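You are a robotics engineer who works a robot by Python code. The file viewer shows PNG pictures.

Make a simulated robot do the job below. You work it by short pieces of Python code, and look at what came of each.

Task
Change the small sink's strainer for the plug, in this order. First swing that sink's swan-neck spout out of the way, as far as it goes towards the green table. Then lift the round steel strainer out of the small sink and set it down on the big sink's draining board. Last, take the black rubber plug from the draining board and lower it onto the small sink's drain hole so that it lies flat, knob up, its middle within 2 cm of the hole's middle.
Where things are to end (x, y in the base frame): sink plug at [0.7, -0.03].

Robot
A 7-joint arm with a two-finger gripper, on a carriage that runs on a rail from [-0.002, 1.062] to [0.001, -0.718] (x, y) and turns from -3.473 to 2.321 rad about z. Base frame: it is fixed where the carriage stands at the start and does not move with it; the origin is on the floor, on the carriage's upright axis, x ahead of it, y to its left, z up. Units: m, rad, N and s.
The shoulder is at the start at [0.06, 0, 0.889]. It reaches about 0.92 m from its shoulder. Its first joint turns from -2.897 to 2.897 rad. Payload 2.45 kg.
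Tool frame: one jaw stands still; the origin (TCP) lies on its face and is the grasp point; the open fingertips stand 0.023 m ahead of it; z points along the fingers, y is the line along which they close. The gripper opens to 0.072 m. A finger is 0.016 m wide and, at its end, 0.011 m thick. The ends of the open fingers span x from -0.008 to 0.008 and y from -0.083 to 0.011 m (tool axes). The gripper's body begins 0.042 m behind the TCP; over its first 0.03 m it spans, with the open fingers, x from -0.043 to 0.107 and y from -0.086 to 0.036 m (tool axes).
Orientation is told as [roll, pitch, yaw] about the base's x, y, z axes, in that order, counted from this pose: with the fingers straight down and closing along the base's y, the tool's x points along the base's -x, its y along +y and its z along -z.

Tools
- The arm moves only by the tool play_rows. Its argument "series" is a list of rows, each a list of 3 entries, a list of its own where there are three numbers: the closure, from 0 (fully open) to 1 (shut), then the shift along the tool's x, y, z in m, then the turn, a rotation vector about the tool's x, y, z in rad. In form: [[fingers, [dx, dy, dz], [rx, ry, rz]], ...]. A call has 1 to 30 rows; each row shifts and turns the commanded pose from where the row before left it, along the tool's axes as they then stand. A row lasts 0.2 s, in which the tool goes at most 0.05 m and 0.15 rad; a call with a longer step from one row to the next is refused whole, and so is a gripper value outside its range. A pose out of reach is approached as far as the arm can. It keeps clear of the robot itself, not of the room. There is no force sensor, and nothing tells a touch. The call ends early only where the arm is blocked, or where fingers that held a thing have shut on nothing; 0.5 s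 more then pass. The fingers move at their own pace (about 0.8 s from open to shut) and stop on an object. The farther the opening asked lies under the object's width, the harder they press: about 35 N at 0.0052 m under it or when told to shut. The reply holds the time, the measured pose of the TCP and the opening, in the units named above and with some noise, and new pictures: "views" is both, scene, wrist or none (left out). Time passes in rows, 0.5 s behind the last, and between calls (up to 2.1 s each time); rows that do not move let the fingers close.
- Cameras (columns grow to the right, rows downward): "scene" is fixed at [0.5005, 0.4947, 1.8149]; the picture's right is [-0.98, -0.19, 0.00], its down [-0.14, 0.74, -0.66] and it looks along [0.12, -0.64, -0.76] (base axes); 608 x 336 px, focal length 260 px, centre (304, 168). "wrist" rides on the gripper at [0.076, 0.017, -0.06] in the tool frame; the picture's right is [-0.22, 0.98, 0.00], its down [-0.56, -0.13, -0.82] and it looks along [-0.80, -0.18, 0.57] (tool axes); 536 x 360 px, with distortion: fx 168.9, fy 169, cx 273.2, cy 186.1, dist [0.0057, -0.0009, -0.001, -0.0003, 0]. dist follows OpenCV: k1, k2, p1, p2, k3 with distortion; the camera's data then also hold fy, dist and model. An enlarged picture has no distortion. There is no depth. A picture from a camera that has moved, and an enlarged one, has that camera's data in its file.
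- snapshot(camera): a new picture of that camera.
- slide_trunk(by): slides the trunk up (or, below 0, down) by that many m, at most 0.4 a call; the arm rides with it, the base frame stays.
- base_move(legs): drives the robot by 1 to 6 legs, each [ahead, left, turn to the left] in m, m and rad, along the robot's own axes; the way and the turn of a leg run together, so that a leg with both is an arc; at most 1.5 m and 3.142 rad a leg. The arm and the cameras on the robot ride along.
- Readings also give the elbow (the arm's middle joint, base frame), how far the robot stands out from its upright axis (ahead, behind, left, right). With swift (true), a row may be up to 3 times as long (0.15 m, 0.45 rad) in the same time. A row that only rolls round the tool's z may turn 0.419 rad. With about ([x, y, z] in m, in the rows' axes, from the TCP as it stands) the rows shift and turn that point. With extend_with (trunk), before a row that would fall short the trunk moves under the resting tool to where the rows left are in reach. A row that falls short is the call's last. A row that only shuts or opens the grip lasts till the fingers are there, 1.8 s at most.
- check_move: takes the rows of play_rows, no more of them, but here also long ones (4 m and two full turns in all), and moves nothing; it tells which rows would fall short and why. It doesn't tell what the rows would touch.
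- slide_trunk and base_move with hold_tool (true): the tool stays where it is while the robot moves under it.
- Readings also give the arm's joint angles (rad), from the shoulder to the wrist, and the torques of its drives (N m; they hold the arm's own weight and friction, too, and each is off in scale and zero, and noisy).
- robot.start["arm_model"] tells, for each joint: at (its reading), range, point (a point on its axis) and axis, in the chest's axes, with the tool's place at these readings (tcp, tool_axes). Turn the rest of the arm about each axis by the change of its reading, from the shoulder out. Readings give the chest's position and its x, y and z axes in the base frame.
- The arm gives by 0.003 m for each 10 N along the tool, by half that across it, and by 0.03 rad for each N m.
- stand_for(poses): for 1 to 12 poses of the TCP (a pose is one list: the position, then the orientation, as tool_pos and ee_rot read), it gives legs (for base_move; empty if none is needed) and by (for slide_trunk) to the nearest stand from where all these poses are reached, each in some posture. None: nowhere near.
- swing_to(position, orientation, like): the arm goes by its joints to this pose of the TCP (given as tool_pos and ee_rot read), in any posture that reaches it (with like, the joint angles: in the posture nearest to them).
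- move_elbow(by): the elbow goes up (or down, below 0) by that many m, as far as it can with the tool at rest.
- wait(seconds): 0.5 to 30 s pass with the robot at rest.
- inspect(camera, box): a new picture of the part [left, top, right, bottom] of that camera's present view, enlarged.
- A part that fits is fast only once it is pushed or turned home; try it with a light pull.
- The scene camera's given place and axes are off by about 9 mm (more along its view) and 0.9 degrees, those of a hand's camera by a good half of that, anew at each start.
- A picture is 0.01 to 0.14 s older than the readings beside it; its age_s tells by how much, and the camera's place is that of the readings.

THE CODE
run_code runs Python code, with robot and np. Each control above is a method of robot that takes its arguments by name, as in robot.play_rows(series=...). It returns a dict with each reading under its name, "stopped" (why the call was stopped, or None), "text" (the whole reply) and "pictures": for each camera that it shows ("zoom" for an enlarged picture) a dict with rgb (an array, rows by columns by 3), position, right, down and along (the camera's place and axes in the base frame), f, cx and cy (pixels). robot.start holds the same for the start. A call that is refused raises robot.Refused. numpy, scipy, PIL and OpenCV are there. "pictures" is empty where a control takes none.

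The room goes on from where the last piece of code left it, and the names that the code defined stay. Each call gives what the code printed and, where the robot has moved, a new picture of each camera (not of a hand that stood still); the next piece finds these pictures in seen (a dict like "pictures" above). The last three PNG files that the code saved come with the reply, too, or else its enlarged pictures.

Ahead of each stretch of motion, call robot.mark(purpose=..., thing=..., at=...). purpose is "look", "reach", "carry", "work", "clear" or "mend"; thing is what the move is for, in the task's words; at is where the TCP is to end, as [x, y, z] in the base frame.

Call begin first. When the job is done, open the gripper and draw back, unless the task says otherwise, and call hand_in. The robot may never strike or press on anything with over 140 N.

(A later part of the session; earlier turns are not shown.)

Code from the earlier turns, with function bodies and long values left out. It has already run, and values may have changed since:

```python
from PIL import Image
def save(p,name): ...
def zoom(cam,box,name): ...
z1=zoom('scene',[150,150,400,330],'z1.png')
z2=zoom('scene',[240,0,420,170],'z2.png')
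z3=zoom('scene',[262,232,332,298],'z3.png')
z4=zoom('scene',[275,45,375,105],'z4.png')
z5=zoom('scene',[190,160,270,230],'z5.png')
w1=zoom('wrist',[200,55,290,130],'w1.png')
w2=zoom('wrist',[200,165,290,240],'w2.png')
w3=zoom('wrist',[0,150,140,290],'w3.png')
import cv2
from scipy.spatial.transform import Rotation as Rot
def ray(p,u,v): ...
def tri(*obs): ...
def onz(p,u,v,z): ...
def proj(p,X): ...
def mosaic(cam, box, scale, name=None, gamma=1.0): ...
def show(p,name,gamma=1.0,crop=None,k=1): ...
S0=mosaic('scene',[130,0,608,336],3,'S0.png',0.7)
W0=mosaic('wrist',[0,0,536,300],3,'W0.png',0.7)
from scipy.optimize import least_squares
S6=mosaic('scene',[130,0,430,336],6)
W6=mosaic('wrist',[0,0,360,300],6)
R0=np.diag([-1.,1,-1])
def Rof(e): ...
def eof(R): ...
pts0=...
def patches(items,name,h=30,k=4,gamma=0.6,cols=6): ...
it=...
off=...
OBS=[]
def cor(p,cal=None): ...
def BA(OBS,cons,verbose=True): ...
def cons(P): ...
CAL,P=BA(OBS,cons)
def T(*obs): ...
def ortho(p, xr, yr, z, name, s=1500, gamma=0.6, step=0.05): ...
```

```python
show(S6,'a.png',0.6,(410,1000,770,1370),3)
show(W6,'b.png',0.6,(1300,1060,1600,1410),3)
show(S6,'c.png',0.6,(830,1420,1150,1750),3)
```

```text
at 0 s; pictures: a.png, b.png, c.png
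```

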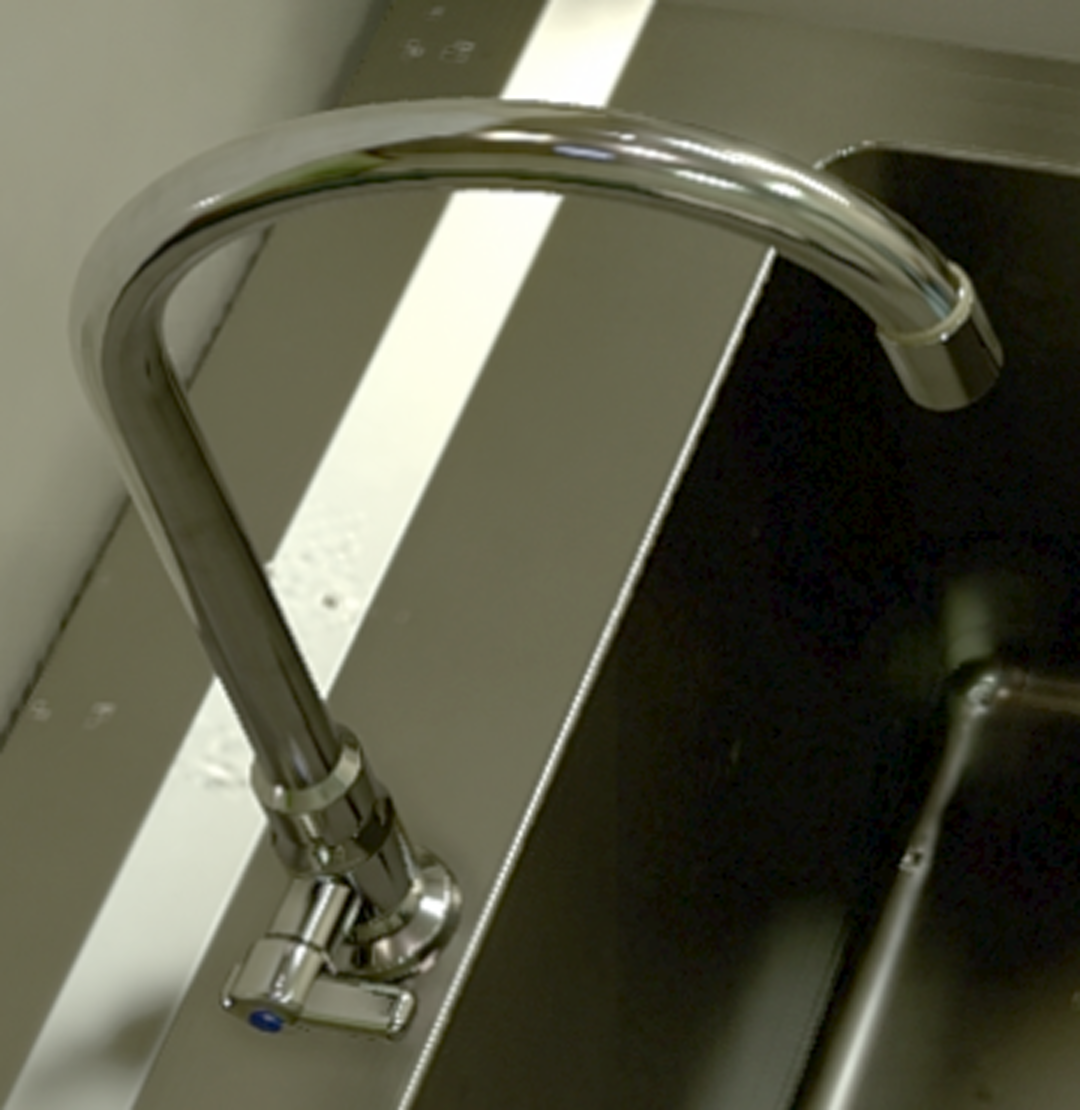

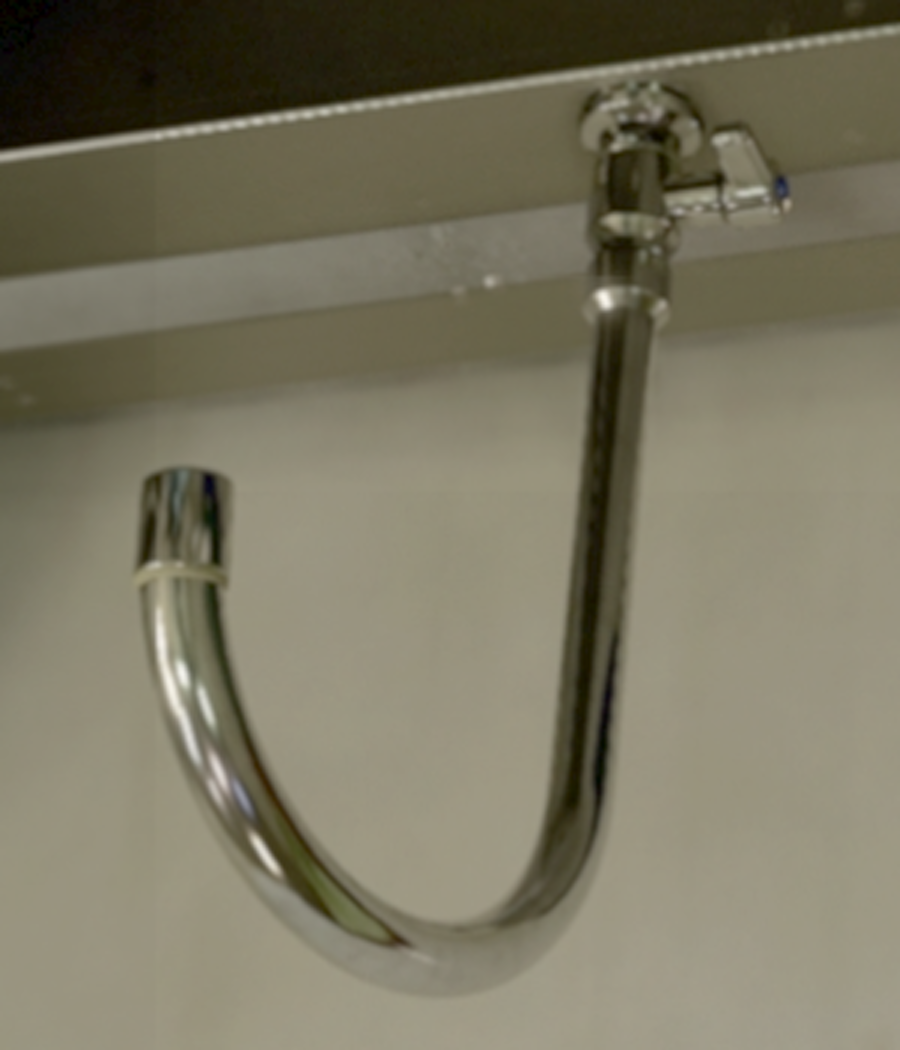

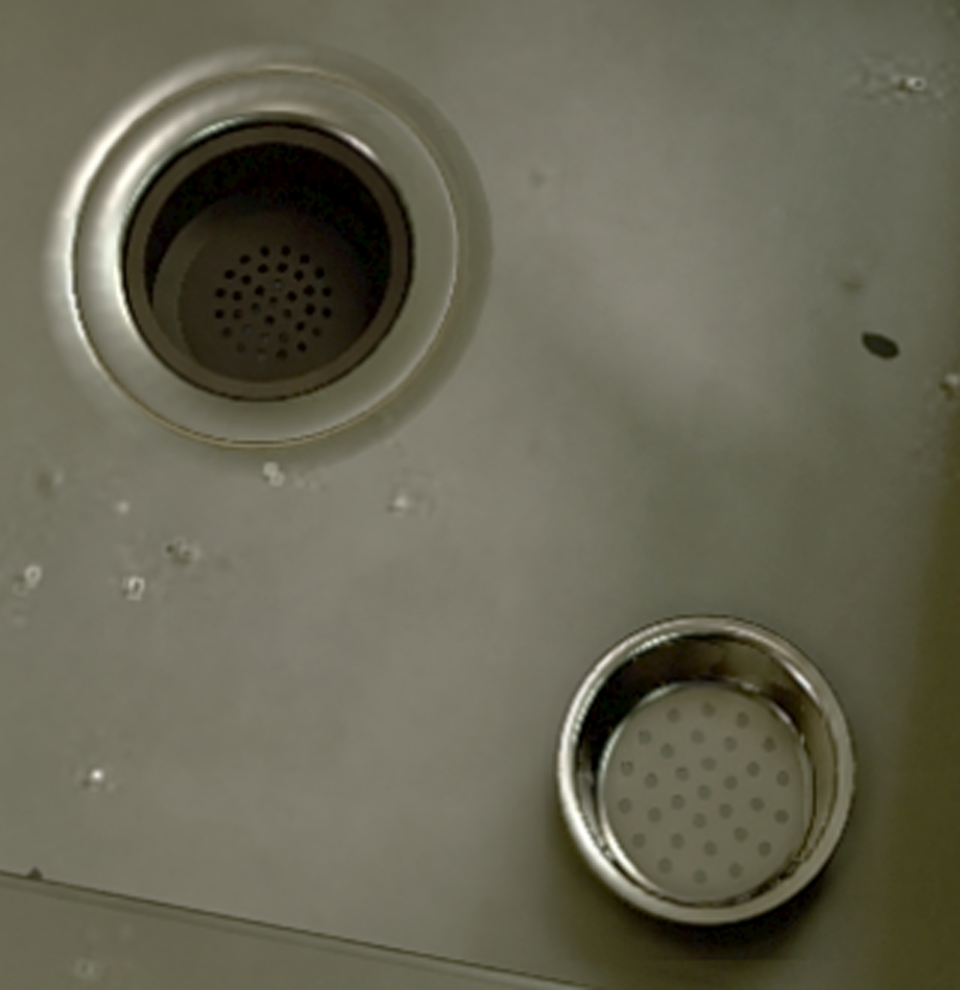

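```python
sa=np.array([(395,912),(303,762),(265,690),(215,590),(165,480),(125,385),(117,315),(145,250),(215,197),(330,157),(480,143),(590,150),(700,176),(790,213),(870,262),(925,310),(955,365)])/3+[410-.33,1000-.33]
wb=np.array([(642,122),(626,315),(615,450),(600,620),(582,790),(565,870),(520,933),(445,960),(370,935),(290,865),(230,770),(195,680),(182,590),(188,485)])/3+[1300-.33,1060-.33]
def spout(m,th=None):
    ax,ay,Rr,zc,ae,t=m
    if th is not None: t=th
    a=np.linspace(0,ae,200); r=np.r_[np.zeros(200),Rr*(1-np.cos(a))]; z=np.r_[np.linspace(0.782,zc,200),zc+Rr*np.sin(a)]
    s=np.linspace(0,0.024,20); r=np.r_[r,r[-1]+s*np.sin(ae)]; z=np.r_[z,z[-1]+s*np.cos(ae)]
    return np.stack([ax-r*np.cos(t),ay+r*np.sin(t),z],1)
def dcurve(uv,pts):
    a=uv[:-1];d=uv[1:]-a;L=(d**2).sum(1)+1e-12;out=[]
    for p in pts:
        t=np.clip(((p-a)*d).sum(1)/L,0,1); out.append(np.min(np.linalg.norm(a+t[:,None]*d-p,axis=1)))
    return np.array(out)
def rs(m):
    X=spout(m);r=[]
    for p,pts in((S6,sa),(W6,wb)):
        uv=proj(cor(p),X); r+=list(dcurve(uv,pts))+list(uv[-1]-pts[-1])
    return np.array(r)
sol=least_squares(rs,[0.976,-0.02,0.085,1.02,3.0,-0.24],x_scale=0.01);SP=sol.x;print(SP,np.degrees(SP[4:]),np.abs(sol.fun).max());print(spout(SP)[[-1,-20,-40,-60]])
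print('strainer floor centre',T((S6,830+704/3,1420+792/3),(w1,293,109)))
AM=robot.start['arm_model'];Q0=np.array(AM['at']);PT=np.array(AM['point']);AX=np.array(AM['axis']);AX/=np.linalg.norm(AX,axis=1)[:,None];RG=np.array(AM['range'])
def fk(q,ch=(0,0,0.8892,0)):
    R=Rot.from_euler('z',ch[3]).as_matrix();t=np.array(ch[:3],float);ps=[];ax=[]
    for i in range(7):
        ps.append(R@PT[i]+t);ax.append(R@AX[i])
        Ri=cv2.Rodrigues(AX[i]*(q[i]-Q0[i]))[0]; t=t+R@(PT[i]-Ri@PT[i]); R=R@Ri
    return R@np.array(AM['tcp'])+t,R@np.array(AM['tool_axes']).T,np.array(ps),np.array(ax)
def ik(p,Rt,q,ch,it=60):
    q=np.array(q,float)
    for _ in range(it):
        x,R,ps,ax=fk(q,ch); e=np.r_[p-x,0.3*Rot.from_matrix(Rt@R.T).as_rotvec()]
        if np.linalg.norm(e)<1e-4: break
        J=np.vstack([np.cross(ax,x-ps).T,0.3*ax.T])
        dq=J.T@np.linalg.solve(J@J.T+1e-4*np.eye(6),e); dq*=min(1,0.2/np.abs(dq).max())
        q=np.clip(q+dq,RG[:,0],RG[:,1])
    return q,np.linalg.norm(e)
print(fk(Q0)[:2])
print(fk(np.array([0,0,0,0.035,0,0,0]))[:2])
```

```text
[ 0.9807 -0.0201  0.0872  0.9964  2.8151 -0.2327] [161.2949 -13.3336] 6.094837887404587
[[ 0.808  -0.061   1.0016]
 [ 0.8155 -0.0592  1.0244]
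 [ 0.8256 -0.0568  1.0453]
 [ 0.8417 -0.053   1.0635]]
strainer floor centre (array([0.5531, 0.0952, 0.5202]), [0.0008, 0.0008])
(array([0.3125, 0.2521, 1.2926]), array([[-1.    ,  0.    ,  0.0024],
       [ 0.    ,  1.    ,  0.0023],
       [-0.0024,  0.0023, -1.    ]]))
(array([ 0.0777, -0.    ,  1.8019]), array([[ 0.9994,  0.    ,  0.0349],
       [-0.    ,  1.    , -0.0001],
       [-0.0349,  0.0001,  0.9994]]))
at 0 s; pictures: none, as the robot has not moved
```

```python
def Rtool(tilt,az,roll=0):
    # fingers tilted from straight down towards azimuth az; camera side outward/up for roll 0
    t,a=np.radians([tilt,az]); h=np.array([np.cos(a),np.sin(a),0]);up=np.array([0,0,1.])
    z=np.sin(t)*h-np.cos(t)*up; x=np.cos(t)*h+np.sin(t)*up
    return np.stack([x,np.cross(z,x),z],1)@Rot.from_euler('z',roll,degrees=True).as_matrix()
def boxd(X,lo,hi): return np.linalg.norm(np.maximum(np.maximum(np.array(lo)-X,X-np.array(hi)),0),axis=-1)
SINK=[((.367,-.39,.4),(.453,.33,.783)),((.367,-.39,.4),(.415,.33,.796)),((.953,-.39,.4),(1.09,.33,.783)),((.367,.22,.4),(1.09,.33,.79)),((.367,-.39,.4),(1.09,-.282,.79)),((.31,-1.75,.6),(1.0,-.405,.871))]
def sinkd(X): return min(boxd(X,*b).min() for b in SINK)
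BODY=np.array([[x,y,z] for x in(-.043,.03,.107) for y in(-.086,-.025,.036) for z in(-.042,-.075,-.11)])
def seg(a,b,n=25): return a+np.linspace(0,1,n)[:,None]*(b-a)
def clr(q,ch,f=sinkd):
    x,R,ps,ax=fk(q,ch); W=ps[5]
    return np.array([f(seg(ps[1],ps[1]+.38*ax[2])),f(seg(W-.30*ax[4],W)),f(seg(W,ps[6])),f(x+BODY@R.T)])
def ik0(p,R,ch,seed,q3=0):
    q=np.array(seed,float)
    for _ in range(12):
        q[2]=q3; q,e=ik(np.array(p),R,q,ch)
    return q,e
for zs in(0.95,1.0,1.05):
    print('zs',zs)
    ch=(0,0,zs,0)
    for nm,p,R,c,seed in[('A',(0.815,-.11,1.02),Rtool(90,22),ch,[.2,.9,0,1.2,2,1,.5]),('B',(.946,.146,1.02),Rtool(90,22),ch,[0,1.3,0,.3,1.5,.4,1.5]),
      ('C0',(.553,.06,.55),Rtool(0,0),ch,[0,1.3,0,1.2,-.3,1,2.8]),('C15',(.557,.06,.55),Rtool(-15,0),ch,[0,1.3,0,1.2,-.3,1,2.8]),
      ('D15',(.45,-1.22,.90),Rtool(-15,-20),(0,-.718,zs,-.44),[0,1.3,0,1.2,-.6,2,2.5]),
      ('E40',(.803,-1.099,.90),Rtool(40,-25),(0,-.718,zs,-.44),[0,1.3,0,.4,-.3,1,2.8]),
      ('F40',(.694,-.031,.55),Rtool(40,0),ch,[0,1.3,0,1.2,2,.5,1]),
      ('F40b',(.697,-.038,.55),Rtool(40,45),ch,[0,1.3,0,1.2,2,.5,1]),
      ('F40c',(.697,-.038,.55),Rtool(40,70),(0,-.15,zs,0),[0,1.3,0,1.2,2,.5,1])]:
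        q,e=ik0(p,R,c,seed);print(nm,q.round(2),round(e,4),clr(q,c))
```

```text
zs 0.95
A [0.29 0.86 0.   1.36 1.93 1.06 0.4 ] 0.0001 [0.32   0.2524 0.2524 0.2109]
B [-0.11  1.24  0.    0.52  2.07  0.39  0.85] 0.0001 [0.2455 0.2703 0.2575 0.1872]
C0 [-0.16  1.25 -0.05  1.7   0.17  0.23  3.  ] 0.0001 [0.2442 0.0883 0.1    0.057 ]
C15 [-0.12  1.31 -0.02  1.49 -0.1   0.7   3.  ] 0.0001 [0.2284 0.123  0.1329 0.0733]
D15 [ 0.4   0.92  0.    1.04 -0.64  1.69  2.17] 0.0001 [0.2443 0.2044 0.1368 0.0419]
E40 [ 0.    1.16  0.    0.64 -0.19  0.75  2.94] 0.0 [0.1817 0.1682 0.1145 0.0335]
F40 [ 0.02  1.37 -0.06  1.54  2.86  0.54 -0.  ] 0.0001 [0.2131 0.0992 0.1242 0.1373]
F40b [ 0.21  1.42 -0.    1.33  1.45  0.66  0.47] 0.0 [0.1995 0.1139 0.1614 0.1099]
F40c [-0.    1.46 -0.    1.18  1.09  0.79  0.6 ] 0.0 [0.1857 0.1339 0.1343 0.1277]
zs 1.0
A [0.29 0.93 0.   1.38 1.96 1.13 0.29] 0.0001 [0.3494 0.2524 0.2524 0.2109]
B [-0.11  1.29  0.    0.58  2.25  0.46  0.62] 0.0 [0.282  0.2703 0.2575 0.1873]
C0 [-0.15  1.37 -0.04  1.61  0.19  0.2   3.  ] 0.0001 [0.2626 0.0901 0.1    0.057 ]
C15 [-0.12  1.43 -0.02  1.39 -0.09  0.68  3.  ] 0.0001 [0.2461 0.1247 0.1329 0.0733]
D15 [ 0.4   0.97  0.    1.09 -0.59  1.56  2.24] 0.0001 [0.2729 0.2044 0.1368 0.0419]
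E40 [ 0.    1.21  0.    0.69 -0.15  0.63  2.97] 0.0 [0.2179 0.1682 0.1145 0.0335]
F40 [ 0.02  1.49 -0.07  1.43  2.86  0.55  0.01] 0.0001 [0.2289 0.1002 0.1242 0.1373]
F40b [ 0.21  1.54 -0.    1.2   1.45  0.66  0.47] 0.0 [0.2129 0.1138 0.1614 0.1099]
F40c [-0.    1.59 -0.    1.04  1.07  0.79  0.61] 0.0 [0.1963 0.132  0.1343 0.1277]
zs 1.05
A [0.29 1.01 0.   1.38 1.98 1.19 0.2 ] 0.0001 [0.3803 0.2524 0.2524 0.2109]
B [-0.11  1.36  0.    0.57  2.33  0.52  0.5 ] 0.0 [0.3131 0.2703 0.2575 0.1873]
C0 [-0.15  1.49 -0.04  1.49  0.19  0.19  3.  ] 0.0001 [0.2788 0.0906 0.1    0.057 ]
C15 [-0.12  1.55 -0.02  1.26 -0.09  0.69  3.  ] 0.0001 [0.2601 0.1245 0.1329 0.0733]
D15 [ 0.4   1.04  0.    1.12 -0.55  1.44  2.29] 0.0001 [0.3034 0.2044 0.1368 0.0419]
E40 [ 0.    1.27  0.    0.7  -0.13  0.54  2.99] 0.0 [0.2517 0.1682 0.1145 0.0335]
F40 [ 0.01  1.61 -0.08  1.29  2.86  0.54  0.04] 0.0001 [0.2382 0.0986 0.1242 0.1373]
F40b [ 0.21  1.68 -0.    1.04  1.41  0.66  0.52] 0.0 [0.2143 0.11   0.1614 0.1099]
F40c [-0.    1.74 -0.    0.85  1.02  0.81  0.67] 0.0 [0.1915 0.124  0.1343 0.1277]
at 0 s; pictures: none, as the robot has not moved
```

```python
from scipy.spatial.transform import Slerp
from scipy.ndimage import gaussian_filter1d
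LAST=dict(robot.start)
def cur(): return np.array(LAST['tool_pos']),Rof(LAST['ee_rot'])
def chest(): return (*LAST['chest position'],LAST['robot x, y, heading'][2])
def upd(r,pr=True):
    global LAST
    LAST=r
    if pr: print('t',r['time'],'pos',r['tool_pos'],'rot',r['ee_rot'],'gap',r['finger_gap'],'\n  q',r['joint angles'],'tau',r['joint torques'],'\n  chest',r['chest position'],r['robot x, y, heading'],'stop',r['stopped'])
    return r
def smooth_path(wps,v=0.04,w=0.13,blend=1.2,ease=(2,3)):
    # wps: (pos,R,closure); returns poses, one per row, corners rounded, eased ends
    Ps=np.array([a[0] for a in wps],float);Rs=Rot.from_matrix([a[1] for a in wps]);G=np.array([a[2] for a in wps],float)
    vs=np.broadcast_to(v,len(wps)-1)
    d=np.maximum(np.maximum(np.linalg.norm(np.diff(Ps,axis=0),axis=1)/vs,(Rs[:-1].inv()*Rs[1:]).magnitude()/w),1e-3)
    s=np.r_[0,np.cumsum(d)];u=np.linspace(0,s[-1],1000)
    Qs=Slerp(s,Rs)(np.clip(u,0,s[-1])).as_quat()
    for i in range(1,len(Qs)):
        if Qs[i]@Qs[i-1]<0: Qs[i]*=-1
    Y=np.c_[np.stack([np.interp(u,s,Ps[:,i]) for i in range(3)],1),Qs]
    if len(wps)>2 and blend>0:
        Yp=np.r_[2*Y[0]-Y[:0:-1],Y,2*Y[-1]-Y[-2::-1]]; Y=gaussian_filter1d(Yp,blend*0.5/(u[1]-u[0]),axis=0)[999:1999]
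    n=int(np.ceil(s[-1]+ease[0]/2+ease[1]/2)); k=np.arange(n)
    sp=np.minimum(1,np.minimum((k+1)/(ease[0]+1),(n-k)/(ease[1]+1))); t=np.cumsum(sp)/sp.sum()*s[-1]
    out=[]
    for ti in t:
        y=np.array([np.interp(ti,u,Y[:,i]) for i in range(7)]); out.append((y[:3],Rot.from_quat(y[3:]).as_matrix(),float(np.interp(ti,s,G))))
    return out
def rows_of(poses,start):
    p,R=start[:2];rows=[]
    for p2,R2,g in poses:
        rows.append([round(float(np.clip(g,0,1)),4),(R.T@(p2-p)).round(5).tolist(),Rot.from_matrix(R.T@R2).as_rotvec().round(5).tolist()]);p,R=p2,R2
    return rows
def sim(poses,q=None,ch=None,every=3):
    q=np.array(LAST['joint angles'] if q is None else q);ch=ch or chest()
    for i,(p,R,g) in enumerate(poses):
        q,e=ik(p,R,q,ch)
        if i%every==0 or i==len(poses)-1: print(i,p.round(3),q.round(2),round(e,4),clr(q,ch).round(3))
    return q
RP=Rtool(90,22)
def push_tcp(deg,r=0.171,z=1.02,R=None):
    R=RP if R is None else R
    t=np.radians(deg); return np.array([SP[0]-r*np.cos(t),SP[1]+r*np.sin(t),z])-0.012*R[:,2]
print(push_tcp(-27),push_tcp(82))
ch=(0,0,0.98,0)
q1,e=ik(*cur(),Q0,ch);print(q1,e)
A1=np.array([0.71,-0.115,1.04])
qa,e=ik0(A1,RP,ch,[.3,.7,0,1.7,2,1.2,.3]);print(qa,e)
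wps=[(*cur(),0)]
for s_ in np.linspace(0,1,9)[1:]:
    x,R,_,_=fk(q1+s_*(qa-q1),ch); print(x.round(3),R[:,2].round(2),R[:,0].round(2))
poses=smooth_path([(*cur(),0),(A1,RP,1)],w=0.14)
print(len(poses)); sim(poses,q1,ch)
print(robot.check_move(series=rows_of(poses,cur()))['text'])
```

```text
[ 0.8172 -0.1022  1.02  ] [0.9458 0.1448 1.02  ]
[-0.7821  0.0076  0.0002  1.4093 -0.7344  2.1324  0.0469] 1.9419146808068972e-05
[0.3632 0.6804 0.     1.796  1.9126 1.2974 0.1274] 4.803593958588834e-05
[0.342 0.27  1.251] [-0.21  0.18 -0.96] [-0.97  0.06  0.22]
[0.381 0.282 1.221] [-0.34  0.41 -0.85] [-0.9   0.13  0.42]
[0.433 0.28  1.2  ] [-0.35  0.66 -0.67] [-0.79  0.19  0.59]
[0.499 0.258 1.182] [-0.21  0.86 -0.46] [-0.65  0.23  0.73]
[0.573 0.209 1.163] [ 0.05  0.97 -0.25] [-0.49  0.24  0.84]
[0.642 0.128 1.136] [ 0.38  0.92 -0.09] [-0.31  0.22  0.92]
[0.693 0.017 1.096] [0.7  0.71 0.  ] [-0.14  0.14  0.98]
[ 0.71  -0.115  1.04 ] [0.93 0.37 0.  ] [-0. -0.  1.]
23
0 [0.319 0.246 1.287] [-0.76 -0.   -0.02  1.43 -0.68  2.08  0.07] 0.0 [0.358 0.67  0.605 0.53 ]
3 [0.371 0.198 1.255] [-0.62 -0.04 -0.17  1.61 -0.27  1.76  0.18] 0.0 [0.358 0.632 0.565 0.47 ]
6 [0.429 0.144 1.218] [-0.47 -0.01 -0.34  1.75  0.14  1.54  0.14] 0.0 [0.358 0.572 0.514 0.403]
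9 [0.487 0.091 1.181] [-0.32  0.1  -0.47  1.85  0.55  1.48  0.01] 0.0 [0.358 0.503 0.46  0.341]
12 [0.545 0.037 1.144] [-0.18  0.26 -0.53  1.91  0.91  1.54 -0.1 ] 0.0 [0.358 0.431 0.406 0.293]
15 [ 0.603 -0.017  1.107] [-0.08  0.44 -0.55  1.92  1.25  1.63 -0.1 ] 0.0 [0.358 0.362 0.358 0.267]
18 [ 0.662 -0.07   1.071] [-0.03  0.62 -0.55  1.87  1.59  1.66  0.03] 0.0 [0.357 0.305 0.305 0.245]
21 [ 0.705 -0.111  1.043] [-0.01  0.74 -0.55  1.81  1.88  1.6   0.23] 0.0 [0.351 0.273 0.273 0.231]
22 [ 0.71  -0.115  1.04 ] [-0.01  0.75 -0.55  1.8   1.92  1.58  0.25] 0.0 [0.35  0.269 0.269 0.227]
every row is in reach
at 0 s; pictures: scene, wrist
```

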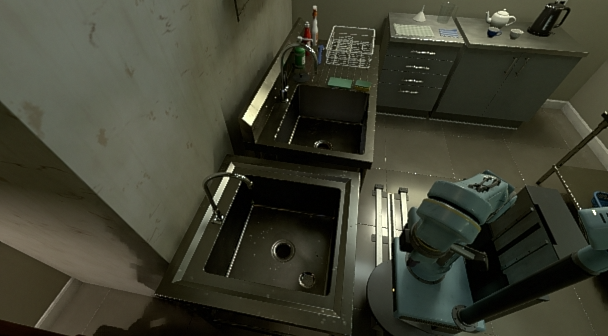

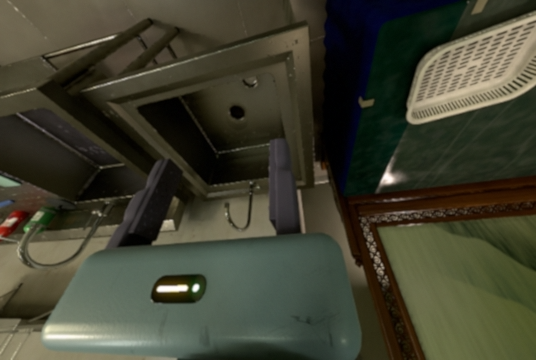

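```python
A1=np.array([0.76,-0.125,1.022])
robot.mark(purpose='reach',thing="small sink's swan-neck spout",at=push_tcp(-27).round(3).tolist())
upd(robot.slide_trunk(by=0.09,hold_tool=True))
def go(wps,g0,start=None,check=True,pr=True,**kw):
    global CMD
    st=start or cur()
    poses=smooth_path([(st[0],st[1],g0)]+wps,**kw); rows=rows_of(poses,st)
    assert len(rows)<=30,len(rows)
    if check:
        t=robot.check_move(series=rows)['text']
        assert 'every row is in reach' in t,t
    r=upd(robot.play_rows(series=rows),pr); CMD=(poses[-1][0],poses[-1][1]); return r
r=go([(A1,RP,1)],0,w=0.14)
```

```text
t 2.0 pos [0.3127, 0.2516, 1.2915] rot [0.004, -0.002, 0.0] gap 0.0719 
  q [-0.768, 0.01, 0.017, 1.4, -0.742, 2.143, 0.042] tau [0.37, -7.96, 0.05, -11.78, -0.18, 0.17, -0.02] 
  chest [0.0006, -0.0019, 0.9781] [-0.0003, 0.0001, -0.001] stop None
t 7.0 pos [0.7594, -0.1254, 1.0245] rot [1.055, 1.57, -1.703] gap 0.0001 
  q [0.037, 0.855, -0.499, 1.595, 1.963, 1.484, 0.344] tau [0.33, -20.51, -3.46, -10.08, 1.07, 1.25, 0.14] 
  chest [0.0005, -0.0018, 0.9784] [-0.0003, 0.0001, -0.001] stop None
at 7 s; pictures: scene, wrist
```

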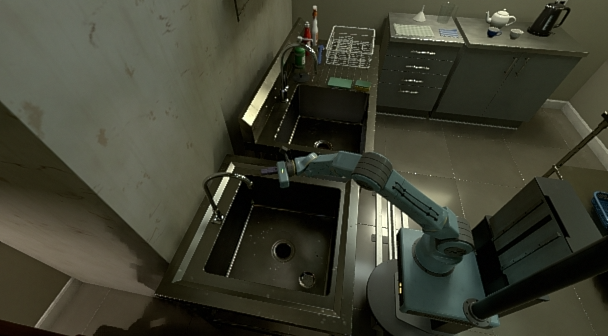

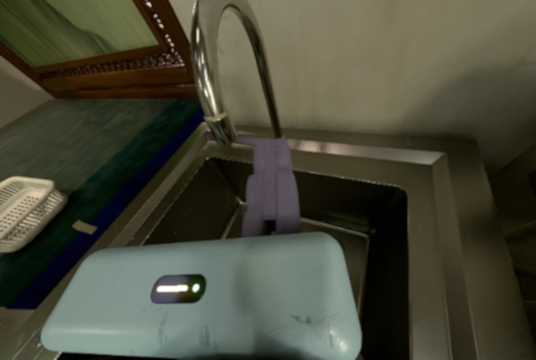

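```python
W1=mosaic('wrist',[0,0,536,300],3,'W1.png',0.7);W1['cam']='wrist'
S1=mosaic('scene',[190,120,410,240],6,None,0.7);S1['cam']='scene'
def overlay(p,Xs,name,gamma=0.7,crop=None,k=1):
    im=(255*(p['rgb']/255.)**gamma).astype(np.uint8)
    o=np.zeros(2)
    if crop: im=im[crop[1]:crop[3],crop[0]:crop[2]].copy();o=np.array(crop[:2])
    if k!=1: im=cv2.resize(im,None,fx=k,fy=k,interpolation=cv2.INTER_CUBIC)
    for X,c in zip(Xs,[(255,0,0),(0,255,0),(0,200,255),(255,255,0),(255,0,255)]*3):
        for u,v in (proj(cor(p),X)-o+.5)*k-.5: cv2.circle(im,(int(round(u)),int(round(v))),1,c,-1)
    Image.fromarray(im).save(name)
def tips(gap=None):
    p,R=cur();g=LAST['finger_gap'] if gap is None else gap
    return p+np.array([[x,y,.023] for x in(-.008,.008) for y in(.011,0,-g,-g-.011)])@R.T
overlay(W1,[spout(SP)[::4],tips(),np.array(list(P.values()))[3:7]],'W1.png');overlay(S1,[spout(SP)[::4],tips()],'S1.png')
```

```text
at 7 s; pictures: W1.png, S1.png
```

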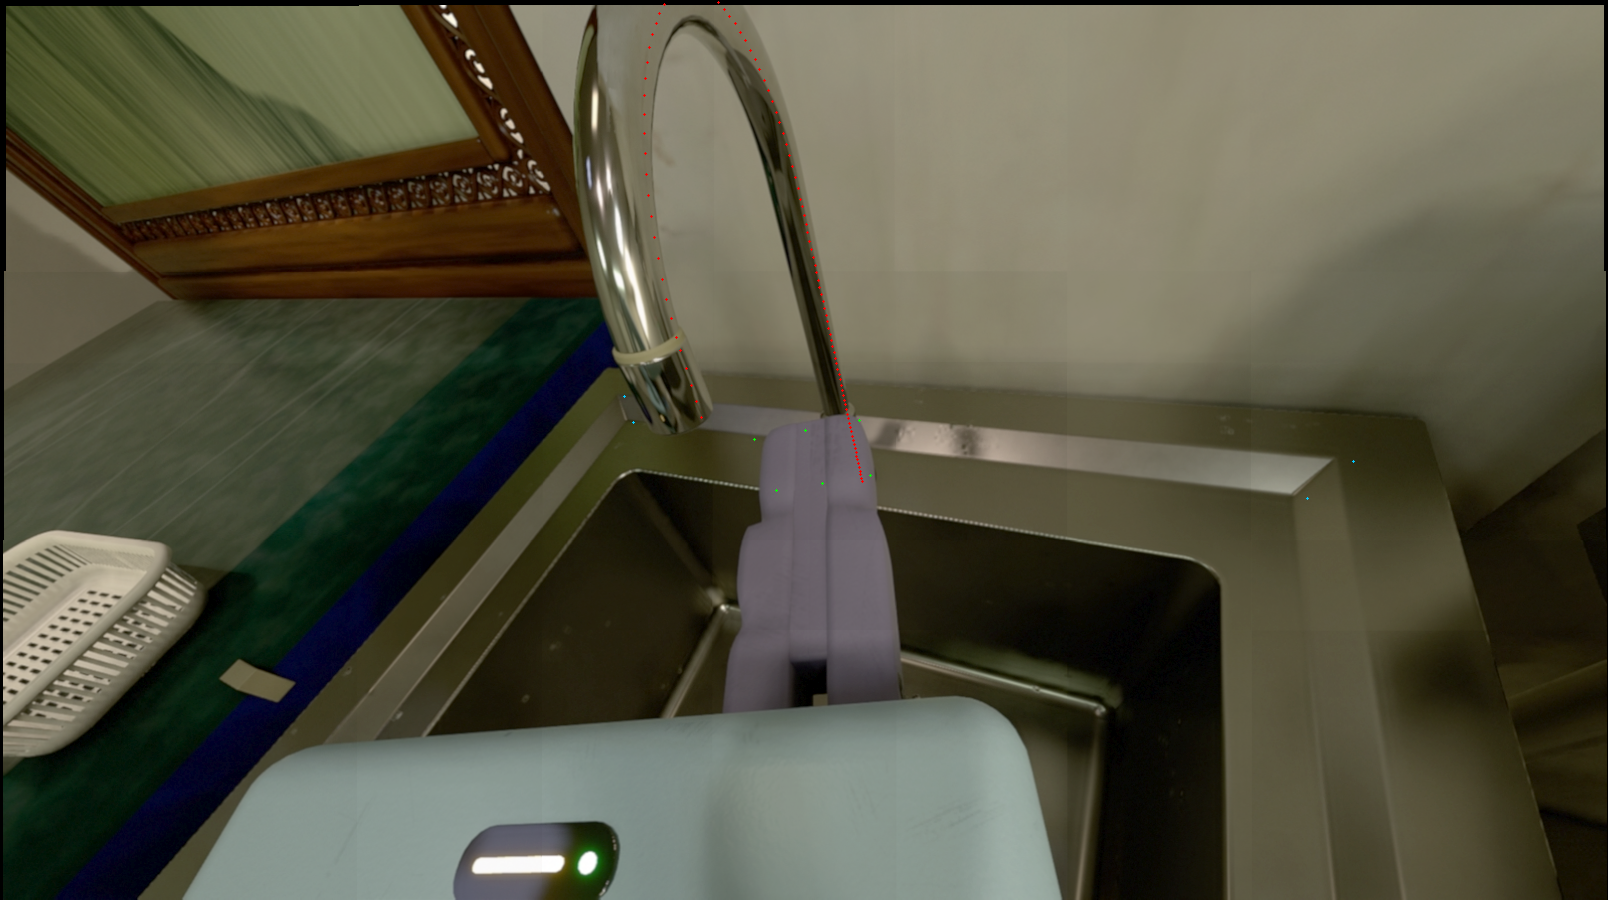

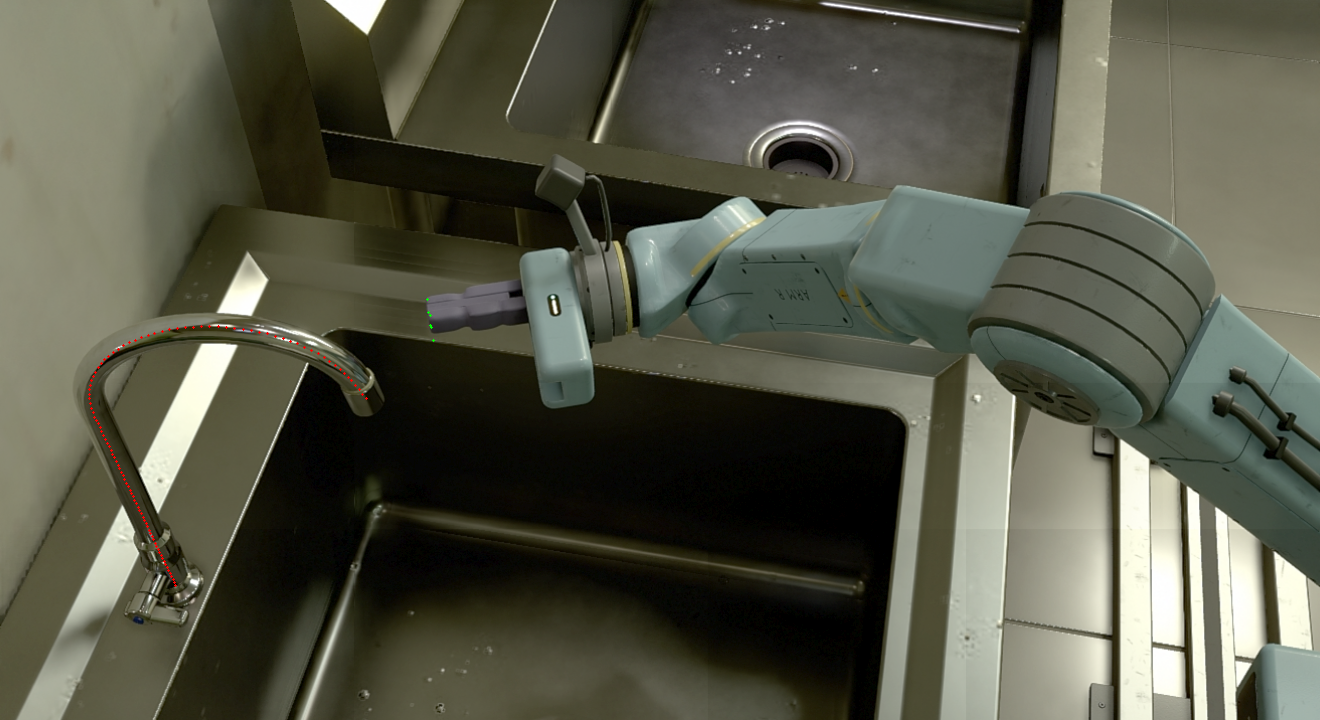

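```python
n1={'bb_bm':(1293,496),'bt_bm':(1337,458),'o_bm':(1424,416),'bt_bp':(619,395),'bb_bp':(626,421),'o_bp':(609,367)}
patches([(k,W1,v) for k,v in n1.items()]+[('tip',W1,(806,421)),('ring',W1,(647,345)),('tipS',S1,(428,305)),('ringS',S1,(360,383)),('ringW6',W6,(1300+182/3,1060+585/3))],'pat.png',h=42,k=4,cols=4)
```

```text
at 7 s; pictures: pat.png
```

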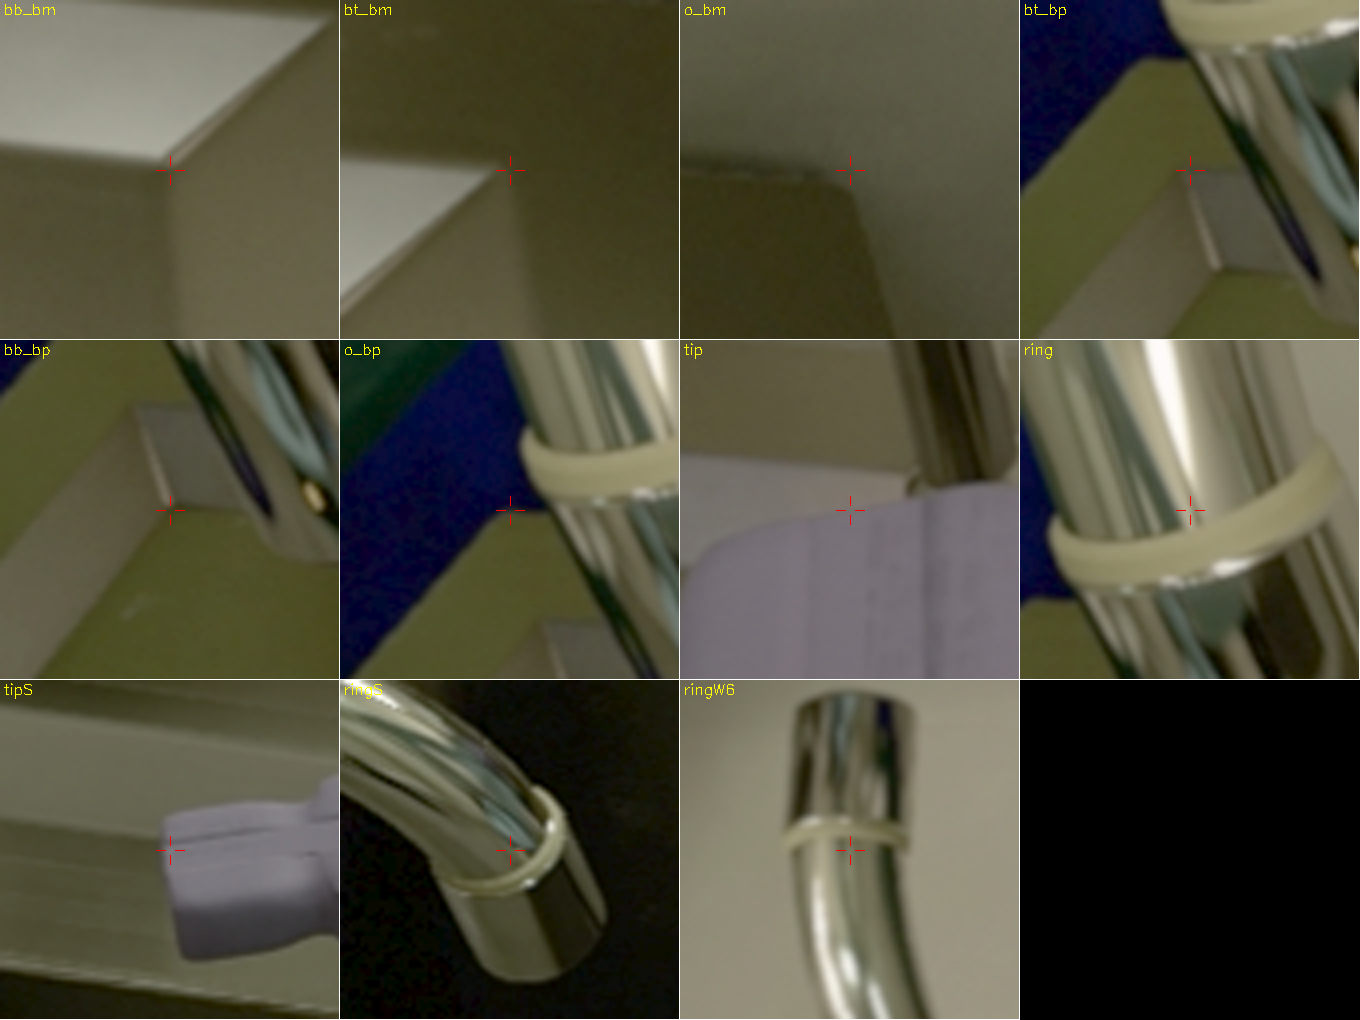

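```python
for k,v in {'bb_bm':(1292.5,494.5),'bt_bm':(1336,457.5),'o_bm':(1423.7,419),'bt_bp':(617.5,394.5),'bb_bp':(625.5,420),'o_bp':(607.5,366.5),'tip1':(805,420),'ring':(648,343)}.items(): OBS.append((k,W1,np.array(v)))
OBS+=[('tip1',S1,np.array([426.,303.])),('ring',S1,np.array([357.,381.])),('ring',W6,np.array([1300+182/3-.7,1060+585/3-1]))]
p,R=cur();TIP1=p+R@[.008,0,.023]
def cons1(P): return cons(P)+list((P['tip1']-TIP1)/0.0012)
CAL,P=BA(OBS,cons1)
wc=np.array([(833,412),(818,330),(800,240),(783,160),(762,85),(735,30),(625,20),(613,100),(613,180),(624,260),(648,343),(679,412)])
def rs(m):
    X=spout(m);r=[]
    for p,pts in((S6,sa),(W6,wb),(W1,wc)):
        uv=proj(cor(p),X); r+=list(dcurve(uv,pts))+list(0.5*(uv[-1]-pts[-1]))
    return np.array(r)
sol=least_squares(rs,SP,x_scale=0.01);SP=sol.x;print(SP,np.degrees(SP[4:]),sol.fun.round(1));print(spout(SP)[[-1,-20,-40,-60]])
print('ring r',np.hypot(*(P['ring'][:2]-SP[:2])))
print('strainer floor centre',T((S6,830+704/3,1420+792/3),(w1,293,109)))
print('drain',T((z3,234,95),(w1,230,272)))
```

```text
{'scene': array([ 0.0012, -0.0011, -0.0014, -0.0072,  0.006 ,  0.0038]), 'wrist': array([0.0001, 0.0013, 0.0011, 0.0012, 0.005 , 0.0051])}
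B_fp [ 0.3222 -0.398   0.8733] [0.1, 0.0]
Bs1 [ 0.9281 -0.4191  0.9892] [0.3, 0.4]
Bs2 [ 0.9664 -0.4202  1.0275] [0.2, 0.2]
bb_bm [ 1.0169 -0.3153  0.7853] [0.0, 0.3, 0.1]
bb_bp [1.016  0.2648 0.7854] [0.1, 0.2, 0.1]
bt_bm [ 1.0411 -0.334   0.7983] [0.1, 0.5, 0.2]
bt_bp [1.0405 0.2851 0.7982] [0.1, 0.3, 0.2]
bt_fm [ 0.4106 -0.3355  0.7984] [0.5, 0.2]
bt_fp [0.4097 0.2855 0.7983] [0.6, 0.6]
d1 [ 0.3951 -0.0737  0.7993] [0.3, 0.2]
d2 [ 0.4015 -0.2898  0.7995] [0.4, 0.3]
d3 [0.4727 0.2727 0.7916] [0.3, 0.4]
knob [ 0.8113 -1.0894  0.9007] [0.4, 0.3]
o_bm [ 1.0846 -0.3825  0.7983] [0.6, 0.6, 0.2]
o_bp [1.083  0.332  0.7983] [0.8, 0.2, 1.3]
o_fm [ 0.3707 -0.3805  0.7984] [0.4, 0.4]
pump [ 0.7613 -1.2258  1.0567] [0.1, 0.0]
ring [ 0.8104 -0.0546  1.0287] [0.2, 0.7, 0.4]
tip1 [ 0.7815 -0.1174  1.033 ] [0.1, 2.4]
cons [ 0.0993  0.001  -0.0653  0.0195  0.0091  0.1125  0.0501 -0.2419 -0.1646  0.0906 -0.3789  0.6255 -0.5058  0.4325]
[ 0.9795 -0.017   0.088   0.9987  2.7955 -0.2154] [160.1705 -12.3417] [ 5.4  0.4  1.3  1.7  0.7  0.7  0.1  0.8  0.6  1.5  1.4  0.2  0.3  0.5  1.3  2.9  1.6  1.3  0.2  1.2  1.   0.9  0.3  0.5  1.5  0.5  2.7  4.3  2.1  0.6  3.
  2.8  1.8 -0.8  0.4  7.   3.3  0.6  1.5  5.3  4.8  2.2  0.8  2.9  4.6  2.7  5.6 -1.7  3.8]
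[[ 0.8047 -0.0553  1.0059]
 [ 0.8126 -0.0535  1.0285]
 [ 0.8232 -0.0512  1.0493]
 [ 0.8397 -0.0476  1.0673]]
ring r 0.17323187469325058
strainer floor centre (array([0.5532, 0.0996, 0.5245]), [0.0011, 0.0011])
drain (array([ 0.7034, -0.0284,  0.5076]), [0.0008, 0.0008])
at 7 s; pictures: none, as the robot has not moved
```

```python
SP[0]=0.9785
def rr(d): return float(np.interp(d,[-26,20,45],[0.167,0.170,0.174]))
def pt(d,R=None): return push_tcp(d,rr(d),1.022,R)
robot.mark(purpose='work',thing="small sink's swan-neck spout",at=pt(82).round(3).tolist())
wps=[(pt(-30)+[-0.004,0,0],RP,1)]+[(pt(d),RP,1) for d in np.arange(-24,27,5)]
r=go(wps,1,v=[0.025]+[0.014]*2+[0.022]*9,blend=0.8)
```

```text
t 10.1 pos [0.8157, 0.0528, 1.0222] rot [0.917, 1.566, -1.846] gap 0.0001 
  q [-0.234, 0.883, -0.431, 1.503, 2.335, 1.141, 0.339] tau [-1.68, -21.49, -1.36, -9.95, 0.17, 1.58, 0.1] 
  chest [0.0009, -0.0021, 0.9781] [-0.0003, 0.0001, -0.001] stop None
at 10 s; pictures: scene, wrist
```

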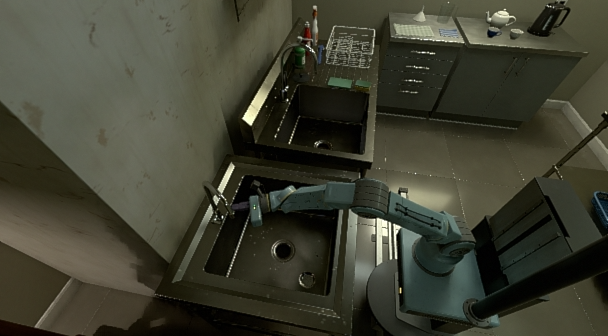

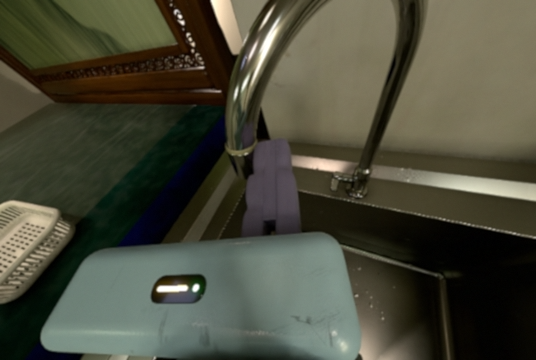

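```python
def zw(box,cam='wrist'):
    p=robot.inspect(camera=cam,box=box)['pictures']['zoom'];p['cam']=cam;return p
a=zw([190,100,330,200]); b=zw([195,170,265,230],'scene')
overlay(a,[spout(SP,np.radians(33))[::4],tips()],'a.png',k=2);overlay(b,[spout(SP,np.radians(33))[::4],tips()],'b.png',k=2)
```

```text
at 10 s; pictures: a.png, b.png
```

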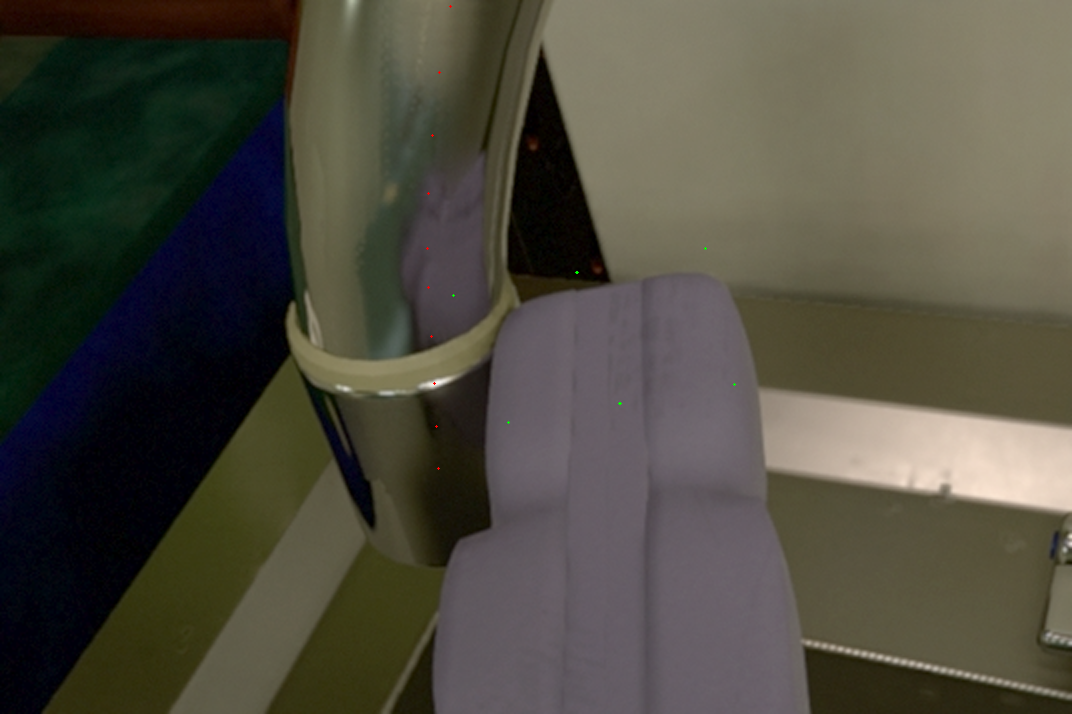

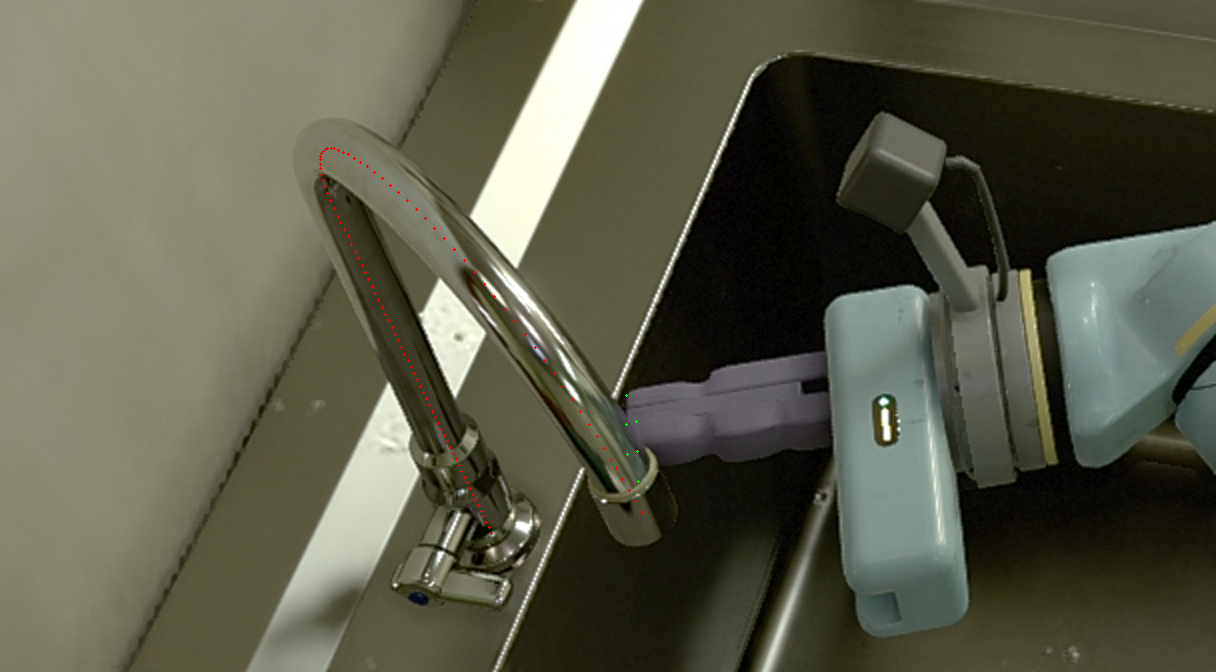

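```python
X,e=T((a,403/2,312/2),(b,624/2,476/2));p,R=cur()
print(X,e,'r',np.hypot(*(X[:2]-SP[:2])),'ang',np.degrees(np.arctan2(X[1]-SP[1],SP[0]-X[0])),'tool',R.T@(X-p))
def rr(d): return float(np.interp(d,[-26,26,40],[0.167,0.171,0.1765]))
def step(p2,R2,g,n=2):
    global CMD
    p,R=CMD; sl=Slerp([0,1],Rot.from_matrix([R,R2]))
    poses=[(p+(p2-p)*k/n,sl(k/n).as_matrix(),g) for k in range(1,n+1)]
    r=upd(robot.play_rows(series=rows_of(poses,CMD)),False);CMD=(p2,R2);return r
def push(ds):
    for d in ds:
        r=step(pt(d),RP,1)
        e=CMD[0]-np.array(r['tool_pos']);t=np.radians(d+7);lag=e@[np.sin(t),np.cos(t),0]
        print(d,r['time'],'err mm',(e*1e3).round(1),'lag',round(lag*1e3,1),r['joint torques'],r['joint angles'],r['stopped'])
        if lag>0.003 or r['stopped'] or abs(r['joint torques'][0])>7: break
push([33.5,38.5,43.5,48.5,53.5])
```

```text
[0.8323 0.0778 1.0275] [0.0004, 0.0004] r 0.1742239907273329 ang 32.965919549272925 tool [ 0.0054 -0.017   0.0247]
33.5 10.9 err mm [1.1 0.2 1.5] lag 0.9 [0.05, -21.51, -3.02, -11.2, 0.76, 1.5, 0.1] [-0.26, 0.897, -0.419, 1.471, 2.374, 1.098, 0.34] None
38.5 11.7 err mm [-1.1 -0.   1.7] lag -0.8 [0.14, -22.42, -2.95, -11.8, 0.69, 1.29, 0.13] [-0.271, 0.913, -0.41, 1.431, 2.4, 1.058, 0.351] None
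43.5 12.6 err mm [-2.  -0.5  2.2] lag -1.8 [0.35, -22.06, -3.07, -11.19, 0.8, 1.47, 0.08] [-0.29, 0.937, -0.426, 1.379, 2.424, 1.018, 0.38] None
48.5 13.4 err mm [-0.8 -1.7  0.9] lag -1.6 [0.05, -22.61, -3.01, -11.85, 0.83, 1.36, 0.18] [-0.293, 0.96, -0.415, 1.321, 2.443, 0.97, 0.4] None
53.5 14.0 err mm [9.3 7.7 1.7] lag 11.9 [-4.34, -23.25, 0.17, -20.42, 0.91, 1.63, 0.16] [-0.293, 0.97, -0.412, 1.3, 2.452, 0.953, 0.407] None
at 14 s; pictures: scene, wrist
```

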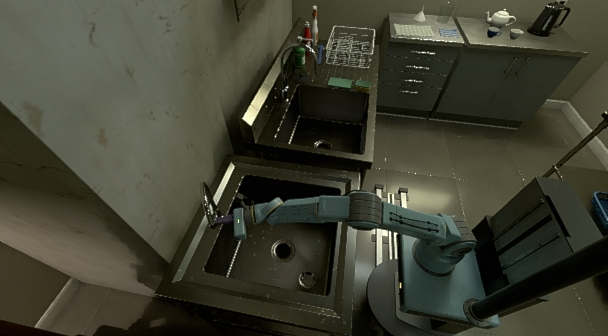

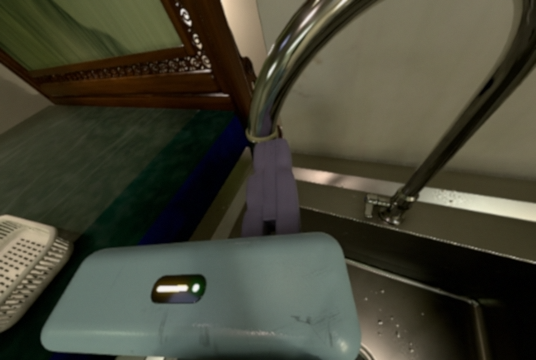

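```python
q=np.array(LAST['joint angles']);x,R,ps,ax=fk(q,chest())
J=np.cross(ax,x+R[:,2]*.023-ps)
dt=np.array(LAST['joint torques'])-np.array([0.05,-22.61,-3.01,-11.85,0.83,1.36,0.18])
F=np.linalg.lstsq(J,dt,rcond=None)[0];print('F',F,np.linalg.norm(F),'azimuth',np.degrees(np.arctan2(F[1],F[0])),J@F-dt)
a=zw([190,90,330,190]); b=zw([185,170,255,230],'scene')
overlay(a,[spout(SP,np.radians(57.3))[::4],tips()],'a.png',k=2);overlay(b,[spout(SP,np.radians(57.3))[::4],tips()],'b.png',k=2)
SPstop=b
```

```text
F [38.4876 11.7171  2.715 ] 40.3231399516258 azimuth 16.932224937618678 [-0.4712  0.0826 -0.7019  0.105   0.5893 -0.0497  0.0198]
at 14 s; pictures: a.png, b.png
```

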